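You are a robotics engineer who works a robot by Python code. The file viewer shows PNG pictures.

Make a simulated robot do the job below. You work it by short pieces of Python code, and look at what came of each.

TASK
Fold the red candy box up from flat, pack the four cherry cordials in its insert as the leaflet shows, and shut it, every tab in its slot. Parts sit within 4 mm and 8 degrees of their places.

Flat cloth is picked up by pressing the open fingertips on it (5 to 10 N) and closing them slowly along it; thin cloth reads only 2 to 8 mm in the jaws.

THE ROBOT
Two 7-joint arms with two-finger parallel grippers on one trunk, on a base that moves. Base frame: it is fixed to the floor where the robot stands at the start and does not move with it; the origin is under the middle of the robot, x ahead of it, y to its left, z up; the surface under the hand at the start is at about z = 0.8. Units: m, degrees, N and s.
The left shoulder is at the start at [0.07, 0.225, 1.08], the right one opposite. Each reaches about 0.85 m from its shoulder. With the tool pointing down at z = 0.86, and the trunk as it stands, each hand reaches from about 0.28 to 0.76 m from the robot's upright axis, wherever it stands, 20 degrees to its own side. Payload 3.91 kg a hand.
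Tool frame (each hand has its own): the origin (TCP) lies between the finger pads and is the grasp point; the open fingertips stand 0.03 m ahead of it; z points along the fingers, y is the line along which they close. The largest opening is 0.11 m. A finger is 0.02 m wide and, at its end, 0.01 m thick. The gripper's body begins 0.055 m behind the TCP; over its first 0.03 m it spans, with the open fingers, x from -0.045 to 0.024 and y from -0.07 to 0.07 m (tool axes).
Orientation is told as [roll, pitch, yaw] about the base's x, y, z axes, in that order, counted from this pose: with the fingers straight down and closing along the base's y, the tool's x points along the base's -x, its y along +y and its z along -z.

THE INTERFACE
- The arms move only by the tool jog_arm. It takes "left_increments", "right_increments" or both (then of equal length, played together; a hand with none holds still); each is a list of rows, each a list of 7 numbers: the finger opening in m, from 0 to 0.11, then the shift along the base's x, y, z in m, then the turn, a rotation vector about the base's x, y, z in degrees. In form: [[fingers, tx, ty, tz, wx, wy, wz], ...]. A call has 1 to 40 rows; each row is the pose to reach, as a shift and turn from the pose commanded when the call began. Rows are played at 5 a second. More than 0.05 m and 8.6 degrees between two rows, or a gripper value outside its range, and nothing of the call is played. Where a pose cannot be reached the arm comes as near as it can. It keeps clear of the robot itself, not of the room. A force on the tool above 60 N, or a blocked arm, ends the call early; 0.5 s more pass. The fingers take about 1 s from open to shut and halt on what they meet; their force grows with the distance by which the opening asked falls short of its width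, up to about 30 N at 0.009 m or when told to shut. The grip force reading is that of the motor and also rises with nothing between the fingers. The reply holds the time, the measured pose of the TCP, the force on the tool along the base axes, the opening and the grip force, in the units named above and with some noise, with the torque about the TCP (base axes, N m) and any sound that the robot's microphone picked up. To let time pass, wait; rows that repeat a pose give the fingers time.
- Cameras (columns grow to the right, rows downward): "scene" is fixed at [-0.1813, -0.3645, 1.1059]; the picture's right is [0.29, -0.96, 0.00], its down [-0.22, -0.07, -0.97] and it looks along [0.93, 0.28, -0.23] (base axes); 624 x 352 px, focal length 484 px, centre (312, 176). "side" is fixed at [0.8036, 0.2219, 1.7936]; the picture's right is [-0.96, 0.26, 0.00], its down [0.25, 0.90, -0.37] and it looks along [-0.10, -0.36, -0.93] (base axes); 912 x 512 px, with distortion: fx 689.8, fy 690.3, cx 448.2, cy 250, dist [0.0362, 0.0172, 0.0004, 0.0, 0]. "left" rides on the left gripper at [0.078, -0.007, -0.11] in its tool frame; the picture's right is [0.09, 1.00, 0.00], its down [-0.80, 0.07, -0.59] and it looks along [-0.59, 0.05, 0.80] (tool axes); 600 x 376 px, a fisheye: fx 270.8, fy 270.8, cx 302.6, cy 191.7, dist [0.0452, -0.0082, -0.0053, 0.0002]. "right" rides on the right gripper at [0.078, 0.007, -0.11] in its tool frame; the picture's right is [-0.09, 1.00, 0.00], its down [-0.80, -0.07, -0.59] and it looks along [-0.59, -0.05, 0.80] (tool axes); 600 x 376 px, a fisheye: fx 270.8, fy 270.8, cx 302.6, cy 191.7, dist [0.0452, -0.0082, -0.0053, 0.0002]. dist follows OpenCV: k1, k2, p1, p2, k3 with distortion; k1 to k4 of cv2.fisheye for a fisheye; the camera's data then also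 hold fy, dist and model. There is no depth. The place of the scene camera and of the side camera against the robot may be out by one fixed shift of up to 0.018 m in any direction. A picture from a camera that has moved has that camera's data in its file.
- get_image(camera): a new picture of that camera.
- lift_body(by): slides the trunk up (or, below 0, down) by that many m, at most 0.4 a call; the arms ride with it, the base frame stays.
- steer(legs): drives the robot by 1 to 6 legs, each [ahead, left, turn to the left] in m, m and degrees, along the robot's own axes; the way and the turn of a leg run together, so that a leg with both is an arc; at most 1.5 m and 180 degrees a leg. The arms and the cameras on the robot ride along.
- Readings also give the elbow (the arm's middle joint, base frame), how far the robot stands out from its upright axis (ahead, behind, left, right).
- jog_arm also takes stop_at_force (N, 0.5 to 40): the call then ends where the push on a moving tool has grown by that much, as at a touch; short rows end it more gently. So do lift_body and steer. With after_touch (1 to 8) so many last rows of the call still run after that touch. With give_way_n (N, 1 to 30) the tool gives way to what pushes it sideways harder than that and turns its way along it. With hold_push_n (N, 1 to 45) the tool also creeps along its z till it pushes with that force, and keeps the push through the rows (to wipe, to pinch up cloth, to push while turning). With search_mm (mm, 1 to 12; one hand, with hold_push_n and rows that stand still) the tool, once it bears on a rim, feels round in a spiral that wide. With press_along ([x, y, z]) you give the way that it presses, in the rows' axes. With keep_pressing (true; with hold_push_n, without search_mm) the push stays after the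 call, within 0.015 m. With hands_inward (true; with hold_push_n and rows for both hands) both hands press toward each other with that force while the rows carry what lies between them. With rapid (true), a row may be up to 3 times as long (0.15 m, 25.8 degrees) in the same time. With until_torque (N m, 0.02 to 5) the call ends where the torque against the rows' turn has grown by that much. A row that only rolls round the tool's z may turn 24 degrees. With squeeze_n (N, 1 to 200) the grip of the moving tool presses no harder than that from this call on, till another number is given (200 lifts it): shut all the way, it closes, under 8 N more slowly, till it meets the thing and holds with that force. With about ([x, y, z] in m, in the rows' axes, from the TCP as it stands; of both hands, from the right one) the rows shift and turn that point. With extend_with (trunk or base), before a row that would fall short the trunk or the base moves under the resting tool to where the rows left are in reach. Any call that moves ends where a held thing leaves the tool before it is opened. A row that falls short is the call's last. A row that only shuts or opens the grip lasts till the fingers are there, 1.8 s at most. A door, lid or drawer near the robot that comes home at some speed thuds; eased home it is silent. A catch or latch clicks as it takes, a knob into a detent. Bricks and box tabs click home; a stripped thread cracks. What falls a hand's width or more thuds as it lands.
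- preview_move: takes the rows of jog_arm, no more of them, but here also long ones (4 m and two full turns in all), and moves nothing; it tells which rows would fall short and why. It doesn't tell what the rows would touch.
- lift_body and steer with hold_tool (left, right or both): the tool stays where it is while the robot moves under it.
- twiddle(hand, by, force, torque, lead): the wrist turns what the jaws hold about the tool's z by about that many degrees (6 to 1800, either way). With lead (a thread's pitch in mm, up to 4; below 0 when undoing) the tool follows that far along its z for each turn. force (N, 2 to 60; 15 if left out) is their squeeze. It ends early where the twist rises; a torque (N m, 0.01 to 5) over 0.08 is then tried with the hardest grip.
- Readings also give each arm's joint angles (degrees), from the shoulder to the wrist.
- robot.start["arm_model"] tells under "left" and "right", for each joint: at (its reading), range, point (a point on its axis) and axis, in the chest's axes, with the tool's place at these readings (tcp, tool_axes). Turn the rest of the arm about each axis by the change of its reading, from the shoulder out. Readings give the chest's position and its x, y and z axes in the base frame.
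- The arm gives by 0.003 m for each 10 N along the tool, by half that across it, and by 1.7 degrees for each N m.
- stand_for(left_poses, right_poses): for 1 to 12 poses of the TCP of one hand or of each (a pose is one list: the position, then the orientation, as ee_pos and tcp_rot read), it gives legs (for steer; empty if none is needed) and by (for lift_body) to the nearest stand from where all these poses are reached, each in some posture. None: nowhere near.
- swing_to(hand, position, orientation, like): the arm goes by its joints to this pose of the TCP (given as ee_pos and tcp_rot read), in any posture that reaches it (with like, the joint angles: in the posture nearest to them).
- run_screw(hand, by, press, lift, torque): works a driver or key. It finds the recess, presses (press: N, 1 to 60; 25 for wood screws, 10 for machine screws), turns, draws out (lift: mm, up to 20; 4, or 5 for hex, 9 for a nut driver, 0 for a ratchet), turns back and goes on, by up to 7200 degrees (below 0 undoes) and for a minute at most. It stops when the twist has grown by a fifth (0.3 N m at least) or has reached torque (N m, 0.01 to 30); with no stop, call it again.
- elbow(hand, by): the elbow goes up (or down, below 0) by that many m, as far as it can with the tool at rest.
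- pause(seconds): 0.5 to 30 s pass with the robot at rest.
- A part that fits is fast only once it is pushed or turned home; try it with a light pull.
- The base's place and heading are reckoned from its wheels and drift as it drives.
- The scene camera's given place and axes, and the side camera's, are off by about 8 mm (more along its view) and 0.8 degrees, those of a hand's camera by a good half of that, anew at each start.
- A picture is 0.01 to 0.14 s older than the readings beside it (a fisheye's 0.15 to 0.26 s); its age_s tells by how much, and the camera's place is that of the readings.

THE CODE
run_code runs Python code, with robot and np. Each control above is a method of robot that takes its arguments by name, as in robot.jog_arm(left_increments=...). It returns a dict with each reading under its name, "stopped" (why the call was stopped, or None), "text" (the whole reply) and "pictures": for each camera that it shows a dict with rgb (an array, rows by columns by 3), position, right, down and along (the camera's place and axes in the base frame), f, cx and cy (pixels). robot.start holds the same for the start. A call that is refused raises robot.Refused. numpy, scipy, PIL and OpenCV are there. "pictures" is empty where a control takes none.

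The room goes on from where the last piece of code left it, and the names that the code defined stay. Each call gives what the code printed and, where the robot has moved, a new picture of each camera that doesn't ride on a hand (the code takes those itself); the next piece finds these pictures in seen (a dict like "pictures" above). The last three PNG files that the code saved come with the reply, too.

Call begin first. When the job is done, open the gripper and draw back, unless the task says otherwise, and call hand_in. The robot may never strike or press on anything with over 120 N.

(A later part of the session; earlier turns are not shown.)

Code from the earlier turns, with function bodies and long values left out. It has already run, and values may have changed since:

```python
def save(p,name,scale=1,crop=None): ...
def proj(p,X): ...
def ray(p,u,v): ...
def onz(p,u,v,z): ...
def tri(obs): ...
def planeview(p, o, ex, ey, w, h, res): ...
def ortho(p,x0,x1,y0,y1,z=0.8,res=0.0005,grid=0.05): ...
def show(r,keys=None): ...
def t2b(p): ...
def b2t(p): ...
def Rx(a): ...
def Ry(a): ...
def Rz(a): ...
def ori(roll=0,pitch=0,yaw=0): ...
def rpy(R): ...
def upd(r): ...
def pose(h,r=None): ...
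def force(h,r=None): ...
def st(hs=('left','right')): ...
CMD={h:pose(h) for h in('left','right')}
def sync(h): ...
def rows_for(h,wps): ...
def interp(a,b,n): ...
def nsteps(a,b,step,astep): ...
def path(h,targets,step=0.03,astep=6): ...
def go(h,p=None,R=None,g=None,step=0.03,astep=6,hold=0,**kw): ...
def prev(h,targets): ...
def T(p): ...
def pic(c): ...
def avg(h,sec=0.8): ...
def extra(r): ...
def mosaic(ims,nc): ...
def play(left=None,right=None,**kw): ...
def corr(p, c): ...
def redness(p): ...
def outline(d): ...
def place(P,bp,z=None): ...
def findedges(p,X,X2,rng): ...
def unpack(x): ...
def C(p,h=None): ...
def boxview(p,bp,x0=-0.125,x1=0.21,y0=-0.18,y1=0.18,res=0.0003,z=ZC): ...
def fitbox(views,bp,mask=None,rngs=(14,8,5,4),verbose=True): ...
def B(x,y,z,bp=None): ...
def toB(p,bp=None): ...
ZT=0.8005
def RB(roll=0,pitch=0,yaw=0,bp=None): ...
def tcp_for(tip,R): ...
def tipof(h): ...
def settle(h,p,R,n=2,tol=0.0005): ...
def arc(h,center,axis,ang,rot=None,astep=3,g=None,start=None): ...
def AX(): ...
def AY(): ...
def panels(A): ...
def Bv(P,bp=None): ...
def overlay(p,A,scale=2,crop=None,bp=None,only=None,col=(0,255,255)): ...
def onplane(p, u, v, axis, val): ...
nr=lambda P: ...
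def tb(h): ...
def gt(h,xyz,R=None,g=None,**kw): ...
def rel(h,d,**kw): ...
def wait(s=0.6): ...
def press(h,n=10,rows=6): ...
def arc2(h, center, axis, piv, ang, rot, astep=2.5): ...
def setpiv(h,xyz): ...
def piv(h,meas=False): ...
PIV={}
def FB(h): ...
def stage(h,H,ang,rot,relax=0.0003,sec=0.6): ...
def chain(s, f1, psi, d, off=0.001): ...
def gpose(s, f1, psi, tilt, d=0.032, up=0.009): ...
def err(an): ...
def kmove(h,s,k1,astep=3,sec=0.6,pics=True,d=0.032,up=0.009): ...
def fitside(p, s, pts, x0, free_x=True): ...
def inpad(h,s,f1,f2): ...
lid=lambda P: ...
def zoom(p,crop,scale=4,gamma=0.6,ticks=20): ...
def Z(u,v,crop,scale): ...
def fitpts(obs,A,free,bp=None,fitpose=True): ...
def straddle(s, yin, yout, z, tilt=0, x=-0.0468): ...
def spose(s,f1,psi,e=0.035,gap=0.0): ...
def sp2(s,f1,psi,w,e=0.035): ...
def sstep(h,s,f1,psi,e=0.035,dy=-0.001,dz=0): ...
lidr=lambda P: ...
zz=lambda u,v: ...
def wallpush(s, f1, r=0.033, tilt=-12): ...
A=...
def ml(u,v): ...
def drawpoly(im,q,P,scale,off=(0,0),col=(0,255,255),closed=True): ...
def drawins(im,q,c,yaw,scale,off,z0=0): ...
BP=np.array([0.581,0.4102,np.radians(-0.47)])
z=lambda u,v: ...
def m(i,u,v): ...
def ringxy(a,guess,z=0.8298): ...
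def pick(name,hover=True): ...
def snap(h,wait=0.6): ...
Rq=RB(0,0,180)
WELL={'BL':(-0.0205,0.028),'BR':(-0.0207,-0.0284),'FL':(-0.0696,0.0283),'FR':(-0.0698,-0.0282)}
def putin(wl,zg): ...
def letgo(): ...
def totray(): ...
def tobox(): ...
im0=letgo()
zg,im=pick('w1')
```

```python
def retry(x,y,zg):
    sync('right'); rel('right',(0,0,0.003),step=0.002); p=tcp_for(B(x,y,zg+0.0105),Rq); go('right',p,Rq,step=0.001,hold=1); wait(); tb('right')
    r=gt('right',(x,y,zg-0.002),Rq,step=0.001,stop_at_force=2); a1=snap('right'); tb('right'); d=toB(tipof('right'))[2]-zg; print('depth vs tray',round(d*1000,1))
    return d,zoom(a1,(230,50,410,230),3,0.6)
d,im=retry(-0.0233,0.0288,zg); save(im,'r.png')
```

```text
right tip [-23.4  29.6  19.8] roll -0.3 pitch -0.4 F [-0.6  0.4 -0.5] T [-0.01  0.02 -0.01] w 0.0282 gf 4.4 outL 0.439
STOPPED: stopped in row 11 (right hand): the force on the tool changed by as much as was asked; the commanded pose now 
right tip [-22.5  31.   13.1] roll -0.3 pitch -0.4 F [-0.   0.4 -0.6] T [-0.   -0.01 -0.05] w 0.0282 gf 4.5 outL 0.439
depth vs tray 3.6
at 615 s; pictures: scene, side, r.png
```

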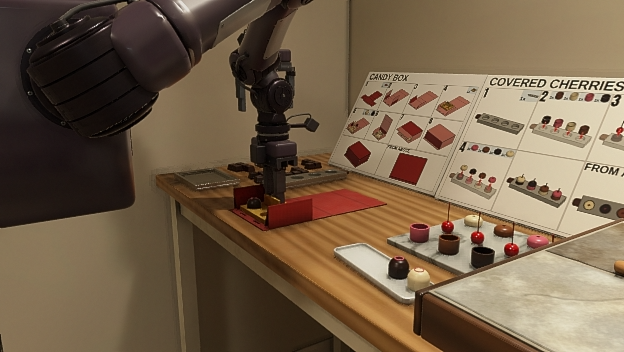

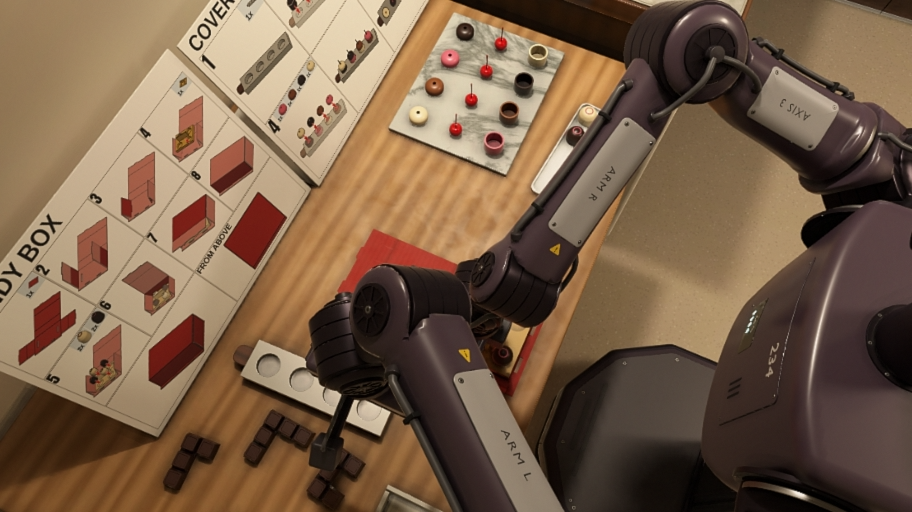

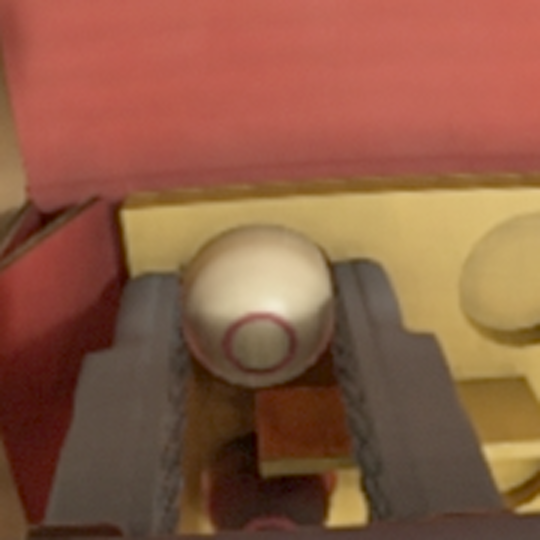

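```python
im0=letgo(); save(im0,'a.png'); totray(); zg,im=pick('d2'); tobox(); save(im,'r.png'); print(zg)
a=snap('right'); save(boxview(C(a),BP,-0.11,0.02,-0.08,0.08,0.00018,z=ZT+0.0105),'b.png')
```

```text
ring [0.5434 0.0605] [0.4 1.8]
right p [0.5438 0.0588 0.8413] rpy [-0.1  0.2 87.1] F [0.  0.6 0.5] T [-0.01 -0.01 -0.03] w 0.045 gf 0.0 elb [ 0.32 -0.11  1.18] q [133, 60, -138, 115, -73, 14, 52]
right p [0.5446 0.0591 0.8416] rpy [-0.1  0.1 87.2] F [0.2 0.1 0.3] T [ 0.01  0.02 -0.03] w 0.0282 gf 6.9 elb [ 0.32 -0.11  1.18] q [133, 60, -138, 115, -73, 14, 52]
right p [0.5418 0.0603 0.9148] rpy [-0.1  0.1 87.2] F [ 1.1 -0.2 -0.4] T [-0.01 -0.01 -0.02] w 0.0282 gf 7.3 elb [ 0.3 -0.1  1.2] q [142, 59, -135, 115, -82, 23, 50]
0.011100091385133126
at 647 s; pictures: scene, side, a.png, r.png, b.png
```

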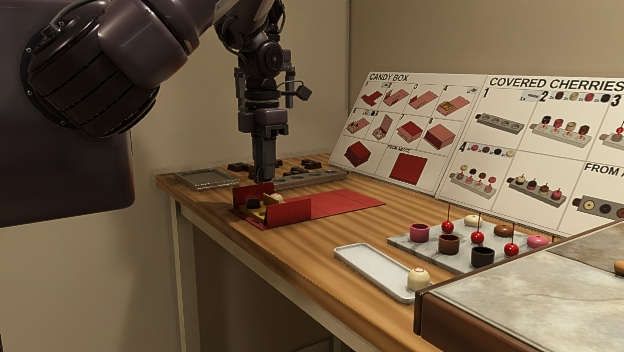

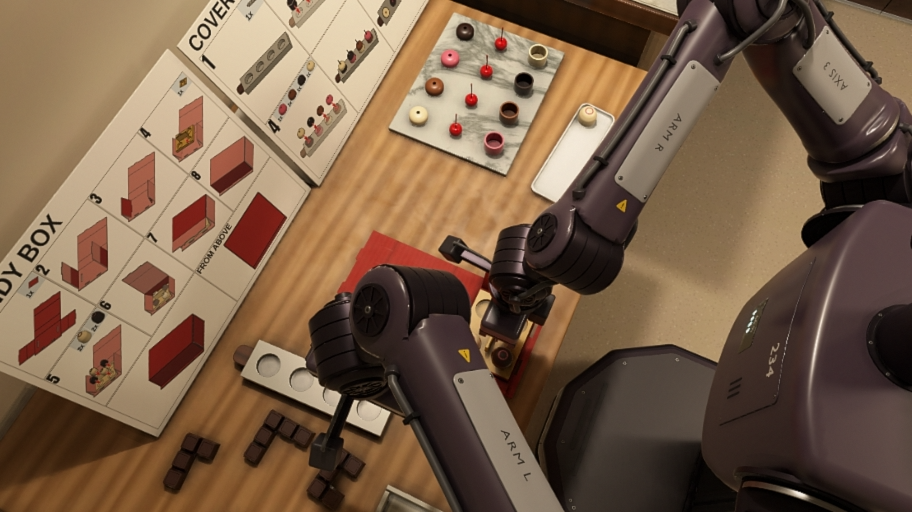

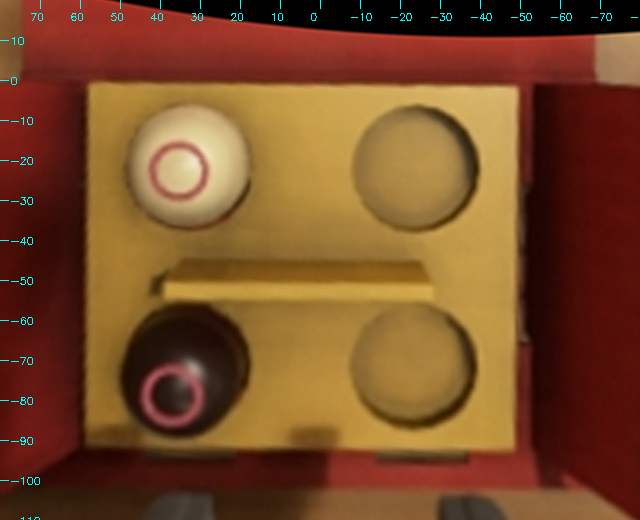

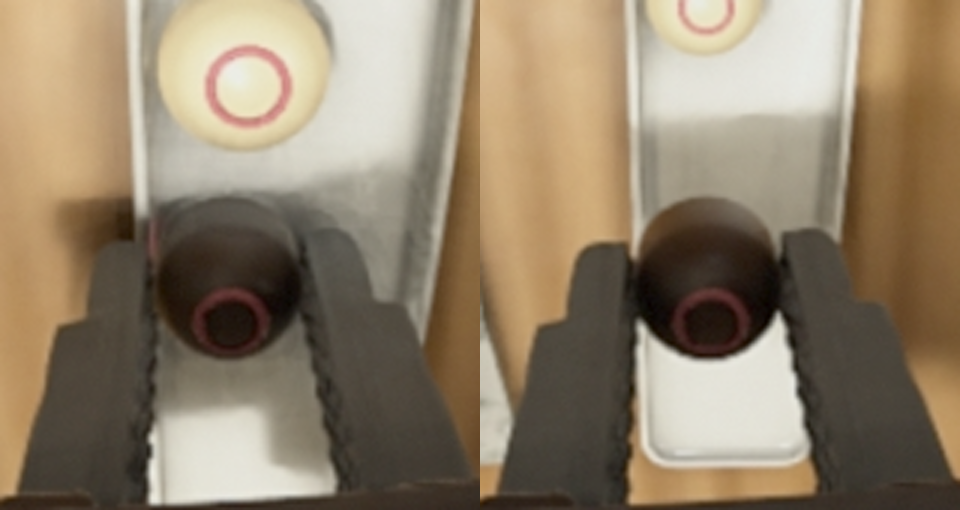

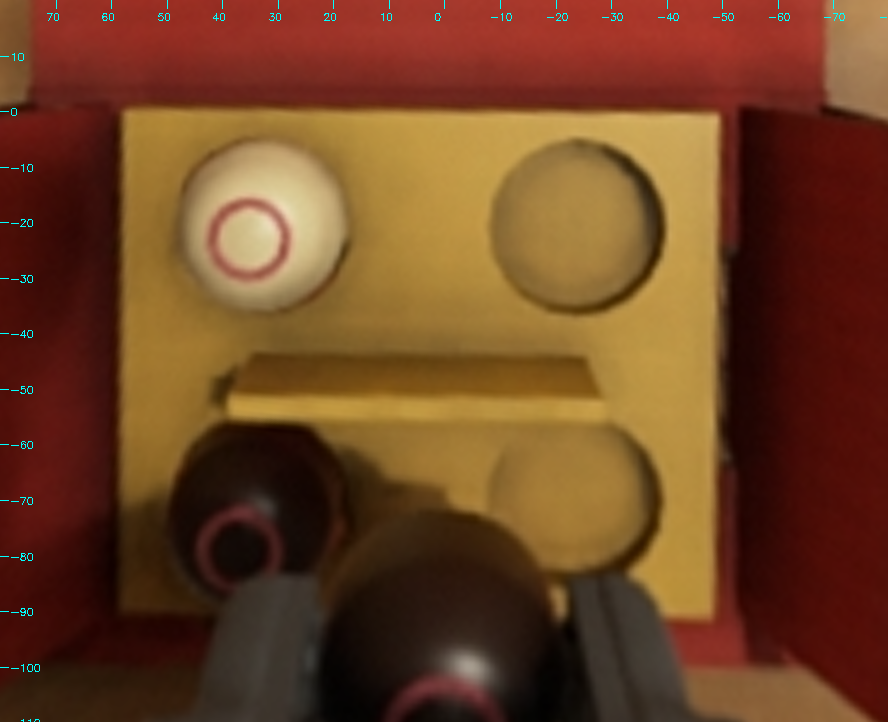

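```python
BP=BP+[0,0.0044,0]; WELL.update(BR=(-0.0213,-0.0283),FR=(-0.0702,-0.0279))
im=putin('BR',zg); d=toB(tipof('right'))[2]-zg; save(im,'r.png')
```

```text
in-hand offset [ 1.4 -1.4]
right tip [-23.  -28.6  23.9] roll 0.2 pitch -0.1 F [ 0.4  0.1 -0.1] T [-0.01 -0.02 -0.01] w 0.0282 gf 7.2 outL 0.438
STOPPED: stopped in row 13 (right hand): the force on the tool changed by as much as was asked; the commanded pose now 
right tip [-22.1 -27.3  12.5] roll 0.1 pitch -0.0 F [0.4 0.5 0. ] T [ 0.02  0.01 -0.02] w 0.0282 gf 7.1 outL 0.438
target -22.7 -26.9 depth vs tray 1.4
at 659 s; pictures: scene, side, r.png
```

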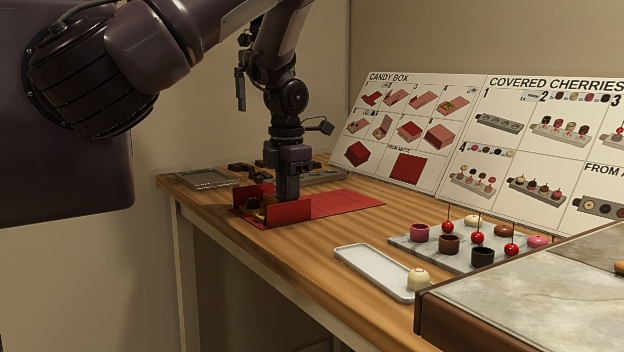

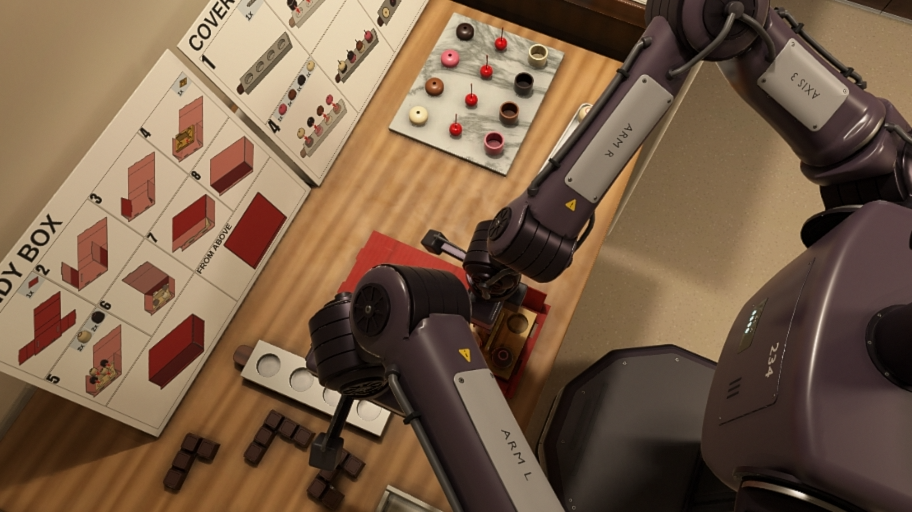

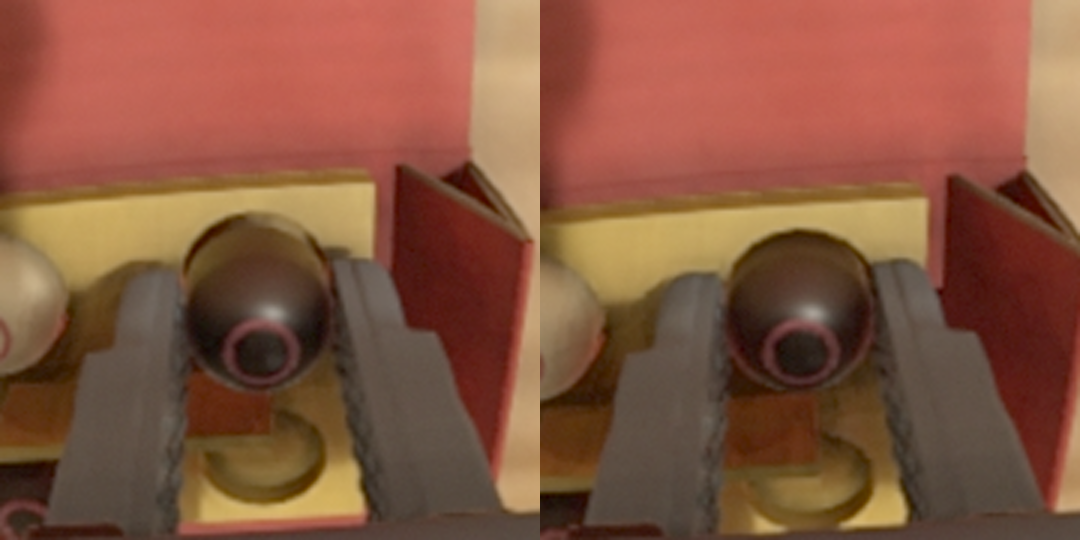

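```python
def letgo():
    go('right',g=0.034,hold=6); wait(); rel('right',(0,0,0.03),step=0.005); gt('right',(-0.075,0.0,0.085),Rq,step=0.015); a=snap('right')
    return boxview(C(a),BP,-0.11,0.02,-0.08,0.08,0.00025,z=ZT+0.0105)
im0=letgo(); save(im0,'a.png'); totray(); zg,im=pick('w2'); tobox(); save(im,'r.png'); print(zg)
a=snap('right'); save(boxview(C(a),BP,-0.11,0.02,-0.08,0.08,0.00018,z=ZT+0.0105),'b.png')
```

```text
ring [0.5381 0.0169] [0.4 1. ]
right p [0.537  0.0172 0.8417] rpy [-0.1 -0.1 87.3] F [-0.4  0.5 -0.6] T [ 0.    0.03 -0.02] w 0.0417 gf 0.1 elb [ 0.29 -0.13  1.16] q [134, 68, -138, 113, -78, 12, 43]
right p [0.537  0.017  0.8418] rpy [-0.1 -0.2 87.3] F [-1.1  0.4  0.4] T [ 0.03  0.01 -0.03] w 0.0276 gf 6.5 elb [ 0.29 -0.13  1.16] q [134, 68, -138, 113, -78, 12, 42]
right p [0.5363 0.0155 0.9129] rpy [-0.1 -0.2 87.4] F [ 0.2  0.1 -0.6] T [ 0.01 -0.01 -0.02] w 0.0276 gf 6.1 elb [ 0.28 -0.12  1.19] q [147, 65, -140, 113, -85, 21, 41]
0.011300228462589268
at 692 s; pictures: scene, side, a.png, r.png, b.png
```

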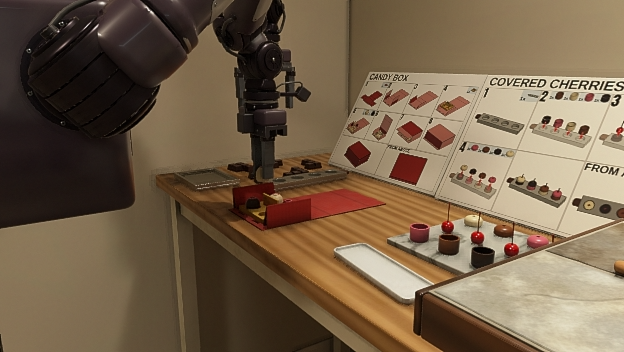

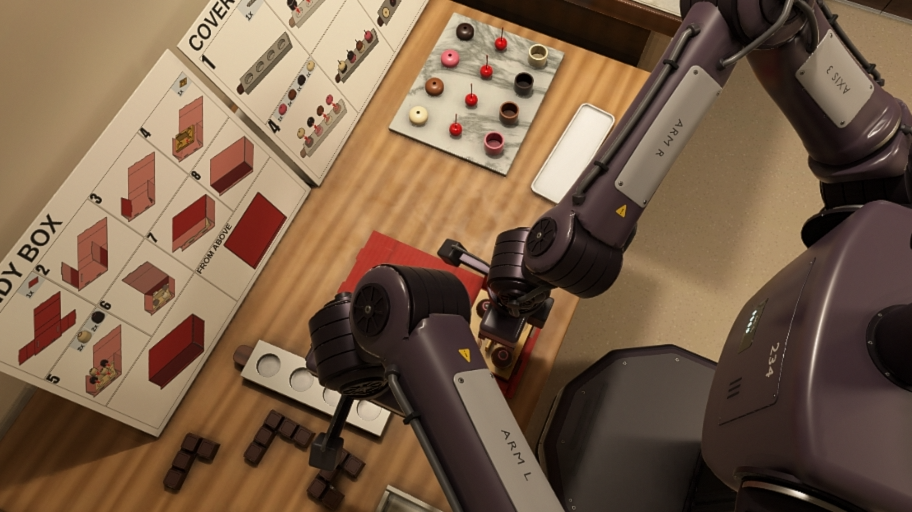

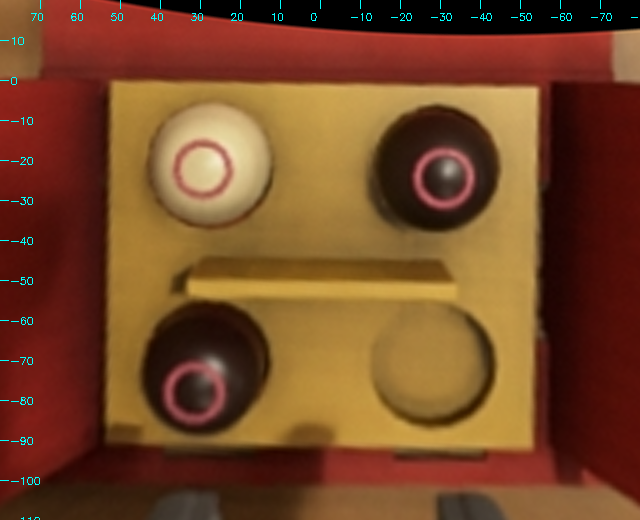

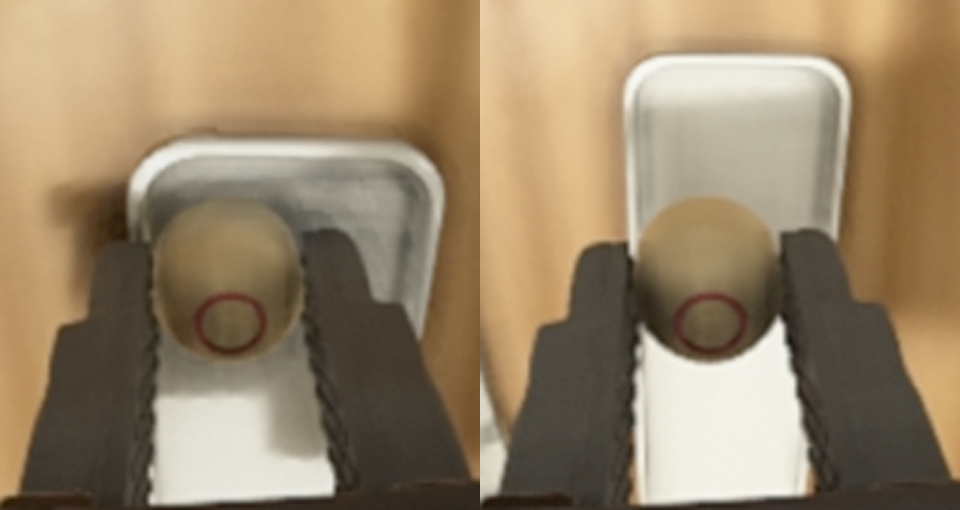

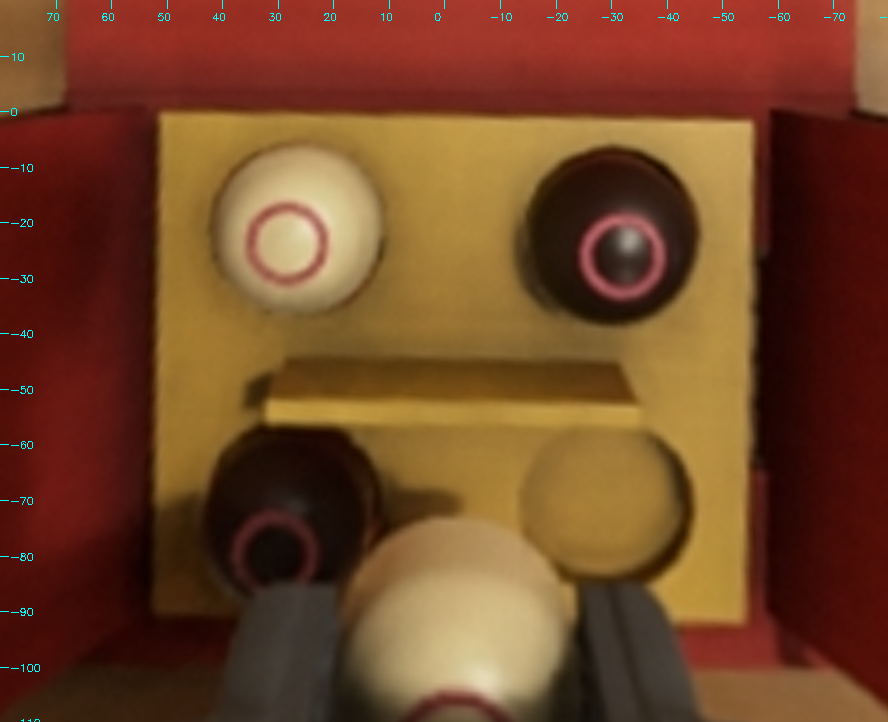

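```python
WELL.update(FR=(-0.0707,-0.029))
im=putin('FR',zg); d=toB(tipof('right'))[2]-zg; save(im,'r.png')
if d<0.004:
    im0=letgo(); save(im0,'a.png')
```

```text
in-hand offset [ 0.6 -1.2]
right tip [-71.2 -27.5  25. ] roll -0.5 pitch -0.0 F [0.5 0.5 0.3] T [-0.01  0.01  0.01] w 0.0276 gf 6.6 outL 0.439
STOPPED: stopped in row 13 (right hand): the force on the tool changed by as much as was asked; the commanded pose now 
right tip [-71.4 -27.5  13. ] roll -0.3 pitch -0.1 F [-0.5 -0.3  0.9] T [0.   0.01 0.  ] w 0.0276 gf 6.5 outL 0.438
target -71.3 -27.8 depth vs tray 1.7
at 709 s; pictures: scene, side, r.png, a.png
```

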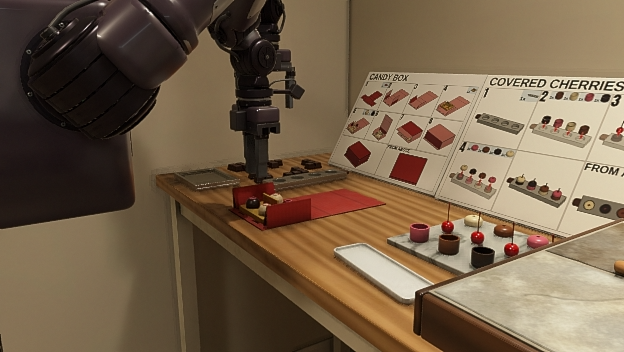

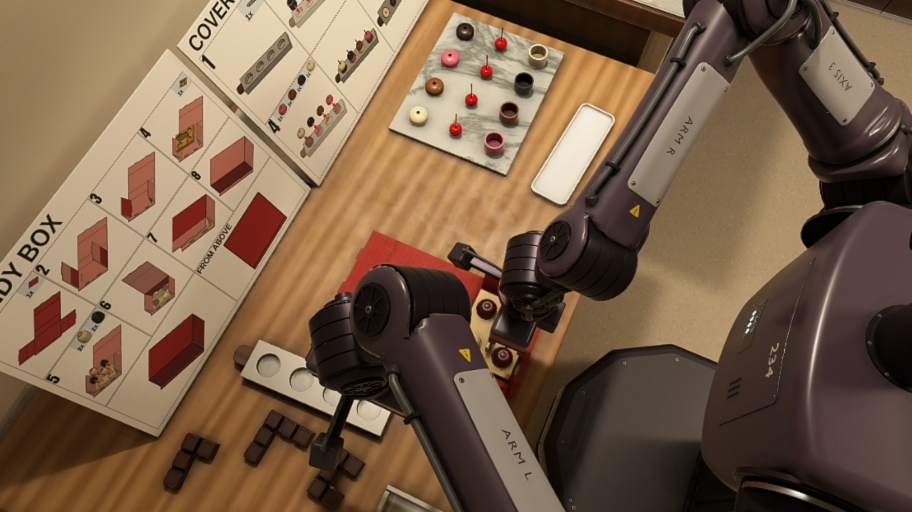

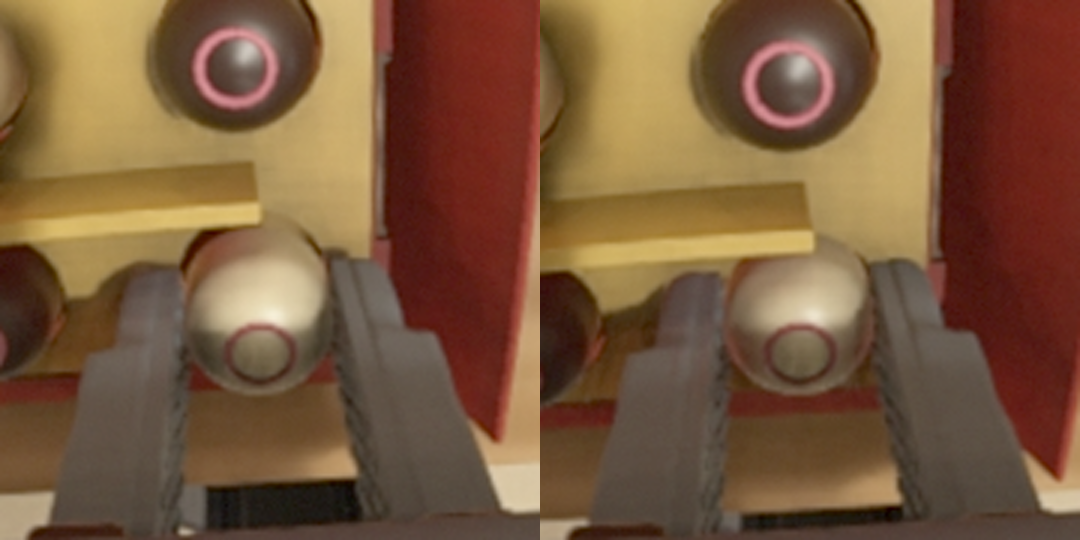

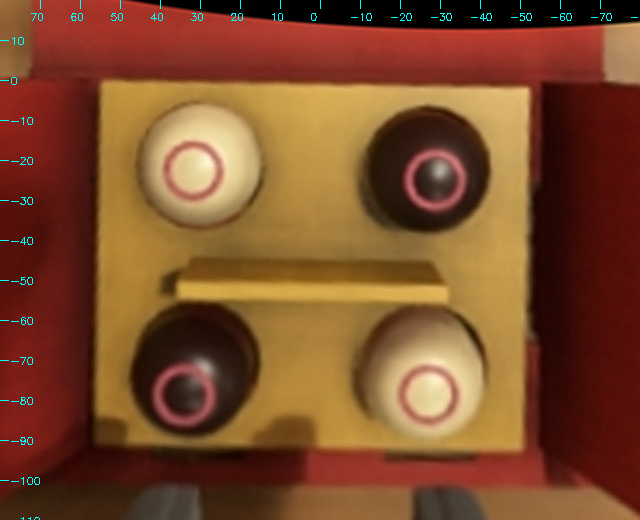

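```python
sync('left'); sync('right')
go('right',[0.53,0.26,0.93],ori(0,0,120),0.0)
r=upd(robot.steer(legs=[[0.05,-0.02,0]])); extra(r); print(b2t(r['robot x, y, heading'][:2]+[0]),r['stands out']); sync('left'); sync('right')
Rl=RB(0,0,-180)
prev('left',[(tcp_for(B(0.15,0.03,0.12),RB(0,0,-135)),RB(0,0,-135)),(tcp_for(B(0.15,0,0.08),Rl),Rl),(tcp_for(B(0.2,0,0.0),Rl),Rl),(tcp_for(B(0.13,0,0.13),RB(0,-35,-180)),RB(0,-35,-180))])
play(left=path('left',[(tcp_for(B(0.13,0.03,0.13),RB(0,0,-135)),RB(0,0,-135)),(tcp_for(B(0.13,0,0.10),Rl),Rl,0.095)]))
b=snap('left'); bpa=fitbox([b],BP,lidr)
gt('left',(0.1995,0,0.02),Rl,step=0.015); settle('left',*CMD['left']); b2=snap('left',0); bpb=fitbox([b2],BP,lidr); tb('left')
save(boxview(C(b2),BP,0.15,0.22,-0.085,0.085,0.00015),'r.png'); save(overlay(b2,A,2,(100,0,500,240)),'a.png')
```

```text
[0.16876074 0.35256089 0.        ] [0.572, 0.265, 0.437, 0.439]
preview: every row is in reach
box [0.5801 0.4127] -0.8 n 31 med 0.23
box [0.581  0.4146] -0.47 n 1 med 0.0
left tip [ 2.003e+02 -1.000e-01  1.910e+01] roll 0.0 pitch -0.0 F [0.6 0.2 0.9] T [-0.02 -0.04 -0.01] w 0.095 gf 0.1 outL 0.291
at 721 s; pictures: scene, side, r.png, a.png
```

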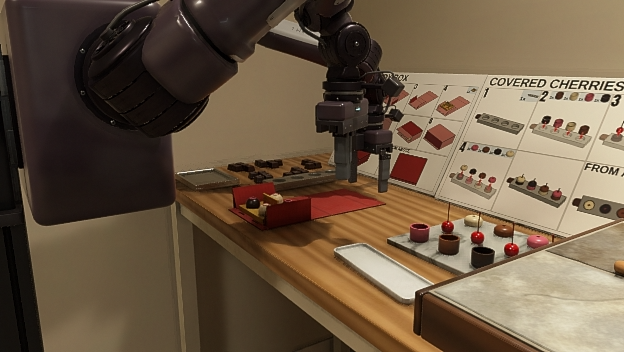

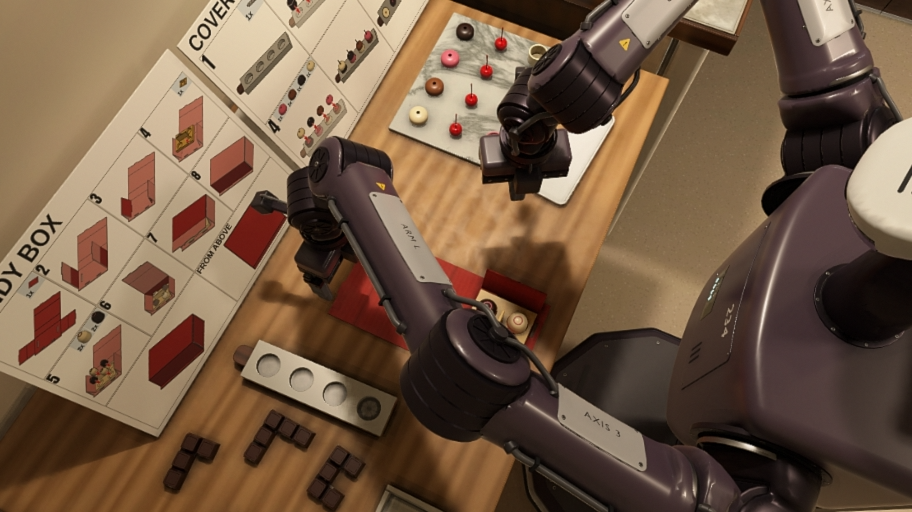

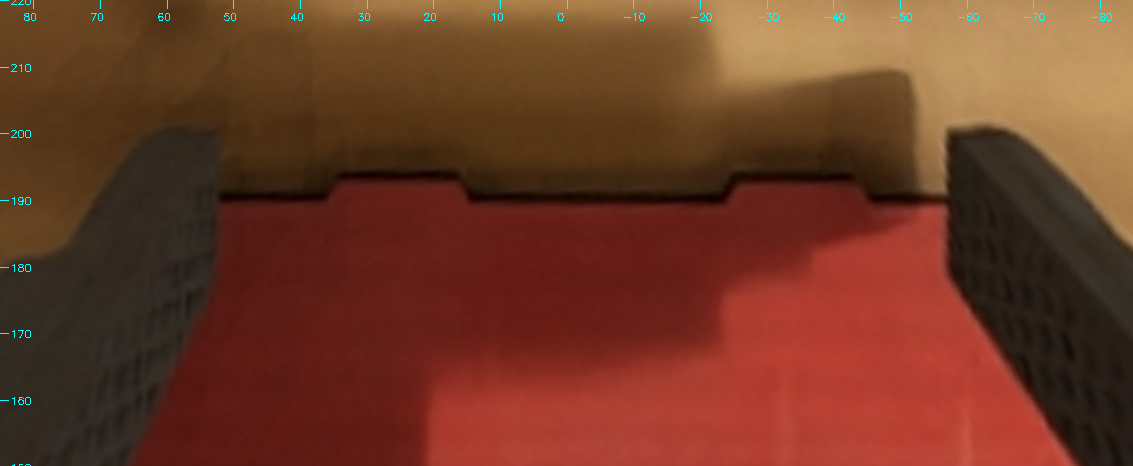

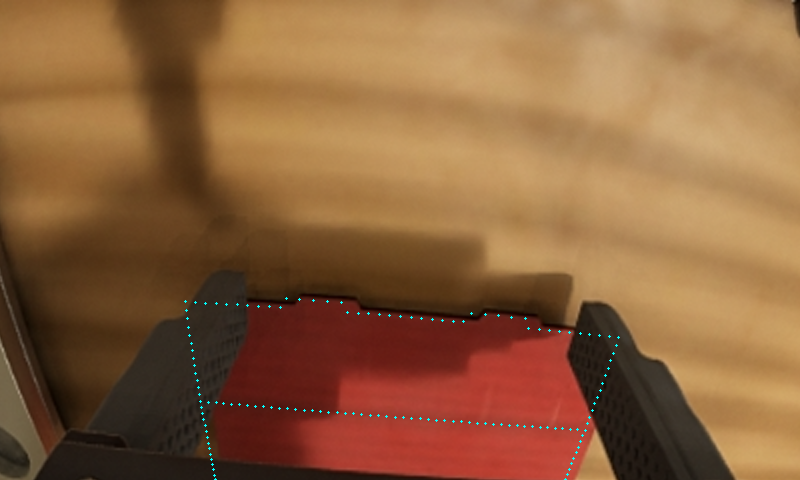

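```python
BP=np.array([0.581,0.4125,np.radians(-0.85)])
Rr=RB(24,-12,90)
r=play(right=path('right',[(tcp_for(B(0.034,-0.06,0.09),Rr),Rr),(tcp_for(B(0.034,-0.016,0.05),Rr),Rr)],step=0.02))
if not r['short']:
    gt('right',(0.034,-0.016,0.016),Rr,step=0.012); gt('right',(0.034,-0.016,0.0),Rr,step=0.0015,stop_at_force=3); press('right',15); tb('right')
    Rl=RB(0,0,-180)
    gt('left',(0.204,0,0.008),Rl,step=0.005); gt('left',(0.204,0,-0.004),Rl,step=0.001,stop_at_force=2); wait(); tb('left')
    rel('left',(-0.008,0,0),step=0.0007,stop_at_force=2); wait(); tb('left')
    b=snap('left',0); save(zoom(b,(200,90,430,220),5),'r.png')
```

```text
STOPPED: stopped in row 9 (right hand): the force on the tool changed by as much as was asked; the commanded pose now l
right tip [ 34.8 -15.9   6.6] roll 24.7 pitch -12.1 F [-2.1 -3.  15.5] T [-0.04  0.06 -0.07] w 0.0 gf 9.2 outL 0.29
STOPPED: stopped in row 11 (left hand): the force on the tool changed by as much as was asked; the commanded pose now l
left tip [203.4  -1.3  -0.7] roll 0.0 pitch -0.0 F [ 0.9 -0.1  1.2] T [ 0.   -0.04 -0.03] w 0.095 gf 0.0 outL 0.289
STOPPED: stopped in row 3 (left hand): the force on the tool changed by as much as was asked; the commanded pose now li
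left tip [203.6  -0.8  -1.2] roll 0.0 pitch -0.0 F [-0.2 -0.1  1.4] T [ 0.04 -0.   -0.02] w 0.095 gf 0.0 outL 0.29
at 735 s; pictures: scene, side, r.png
```

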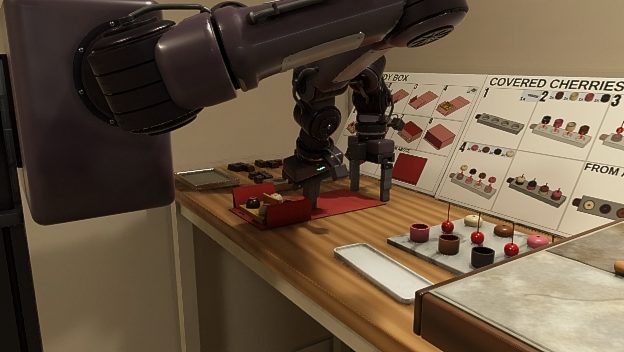

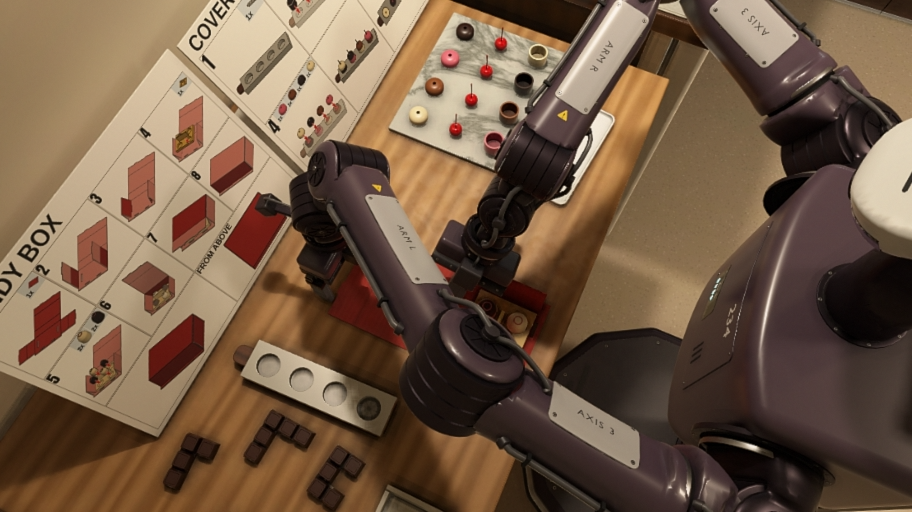

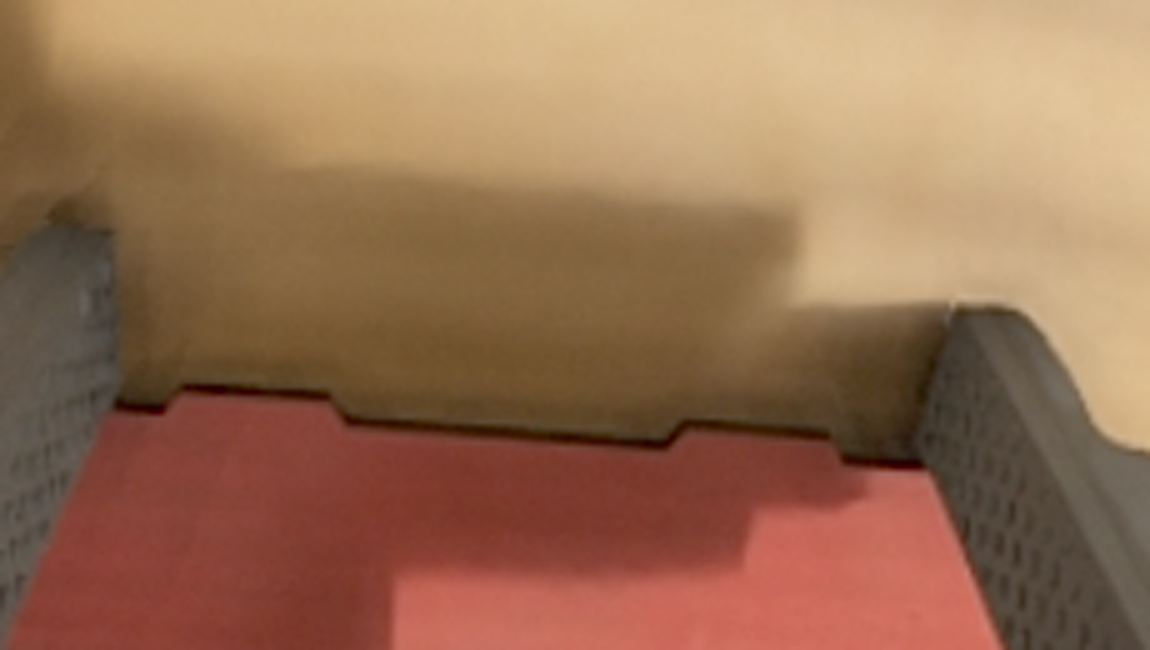

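```python
sync('left'); rel('left',(-0.0065,0.0,0.0006),step=0.0007,stop_at_force=5); wait(); tb('left'); b0=snap('left',0)
go('left',g=0.065,hold=7,squeeze_n=14); b=snap('left'); tb('left'); tb('right')
save(np.vstack([zoom(q,(200,110,430,200),5) for q in(b0,b)]),'r.png')
```

```text
STOPPED: stopped in row 10 (left hand): the force on the tool changed by as much as was asked; the commanded pose now l
left tip [ 1.993e+02 -1.000e-01  9.000e-01] roll -0.1 pitch -0.3 F [ 0.5  0.  -0.2] T [ 0.05 -0.04  0.01] w 0.095 gf 0.1 outL 0.291
left tip [ 2.018e+02  8.000e-01 -2.000e-01] roll 0.1 pitch -0.5 F [5.  0.8 0.2] T [ 0.12 -0.15 -0.05] w 0.0783 gf 14.0 outL 0.291
right tip [ 34.7 -15.5   6.6] roll 24.7 pitch -12.0 F [-2.6 -3.1 15. ] T [-0.05  0.07 -0.03] w 0.0 gf 9.4 outL 0.291
at 742 s; pictures: scene, side, r.png
```

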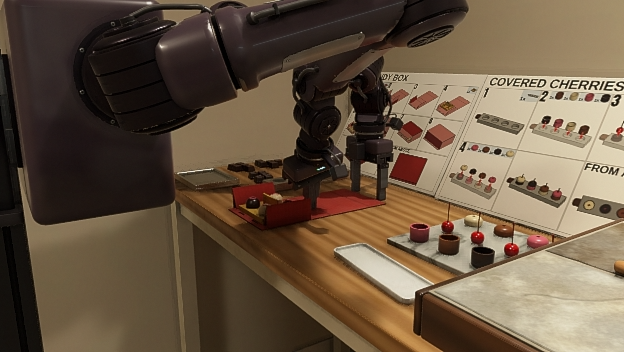

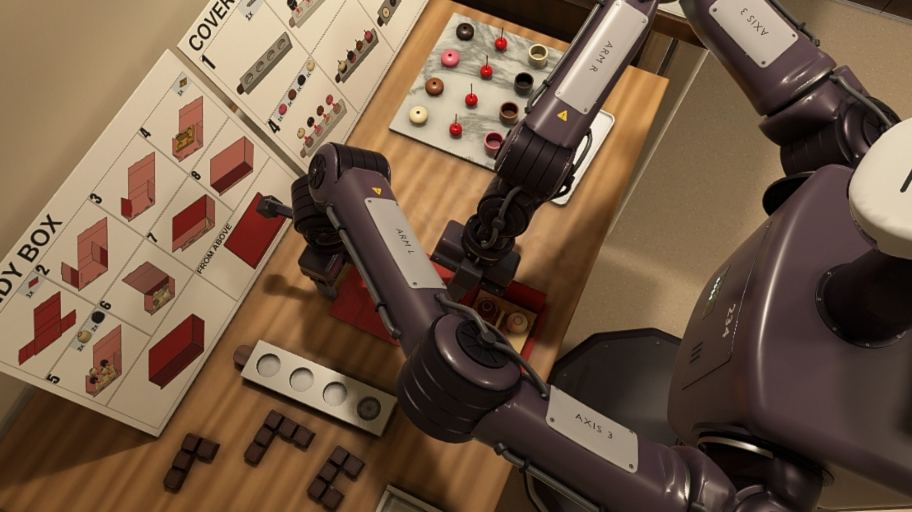

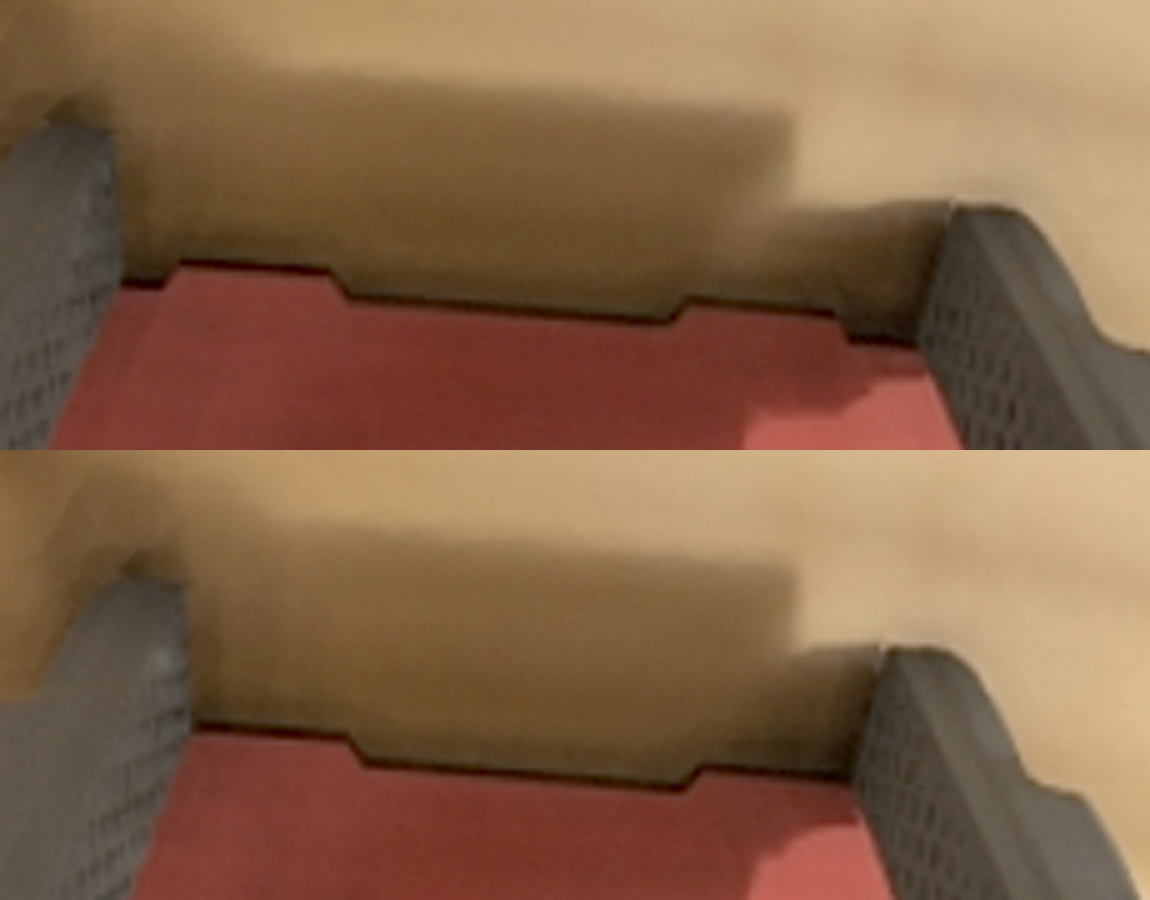

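```python
go('left',g=0.09,hold=5); wait(); tb('left')
rel('left',(-0.0012,0,-0.0004),step=0.0005,hold=1); wait(); tb('left')
go('left',g=0.065,hold=8,squeeze_n=6); b0=snap('left',0.8); tb('left')
def arcY(h,H,ang,rot,astep=1.5): return arc2(h,H,AY(),piv(h),-ang,-rot,astep)
p0,Ra=CMD['left']; PIV['left']=Ra.T@(B(0.191,0,0.001)-pose('left')[0]); Ht=B(0.047,0,0.0015)
play(left=arcY('left',Ht,6,6,1)); b=snap('left'); tb('left')
save(np.vstack([zoom(q,(200,110,430,200),5) for q in(b0,b)]),'r.png'); save(zoom(pic('scene'),(280,150,420,235),7),'c.png')
```

```text
left tip [ 2.017e+02  1.200e+00 -1.000e-01] roll 0.2 pitch 0.1 F [-0.1  0.9  0.4] T [ 0.03  0.01 -0.02] w 0.0898 gf 0.0 outL 0.29
left tip [199.2   1.4   0. ] roll 0.0 pitch -0.2 F [2.3 0.3 2. ] T [-0.06 -0.05  0.  ] w 0.0899 gf 0.1 outL 0.291
left tip [199.    1.5   0. ] roll -0.0 pitch -0.3 F [2.5 1.2 2.9] T [ 0.   -0.05 -0.02] w 0.0809 gf 7.9 outL 0.291
left tip [199.6   0.9  14.2] roll -0.0 pitch -6.5 F [4.2 0.6 0.1] T [ 0.07 -0.16 -0.03] w 0.0805 gf 6.4 outL 0.318
at 753 s; pictures: scene, side, r.png, c.png
```

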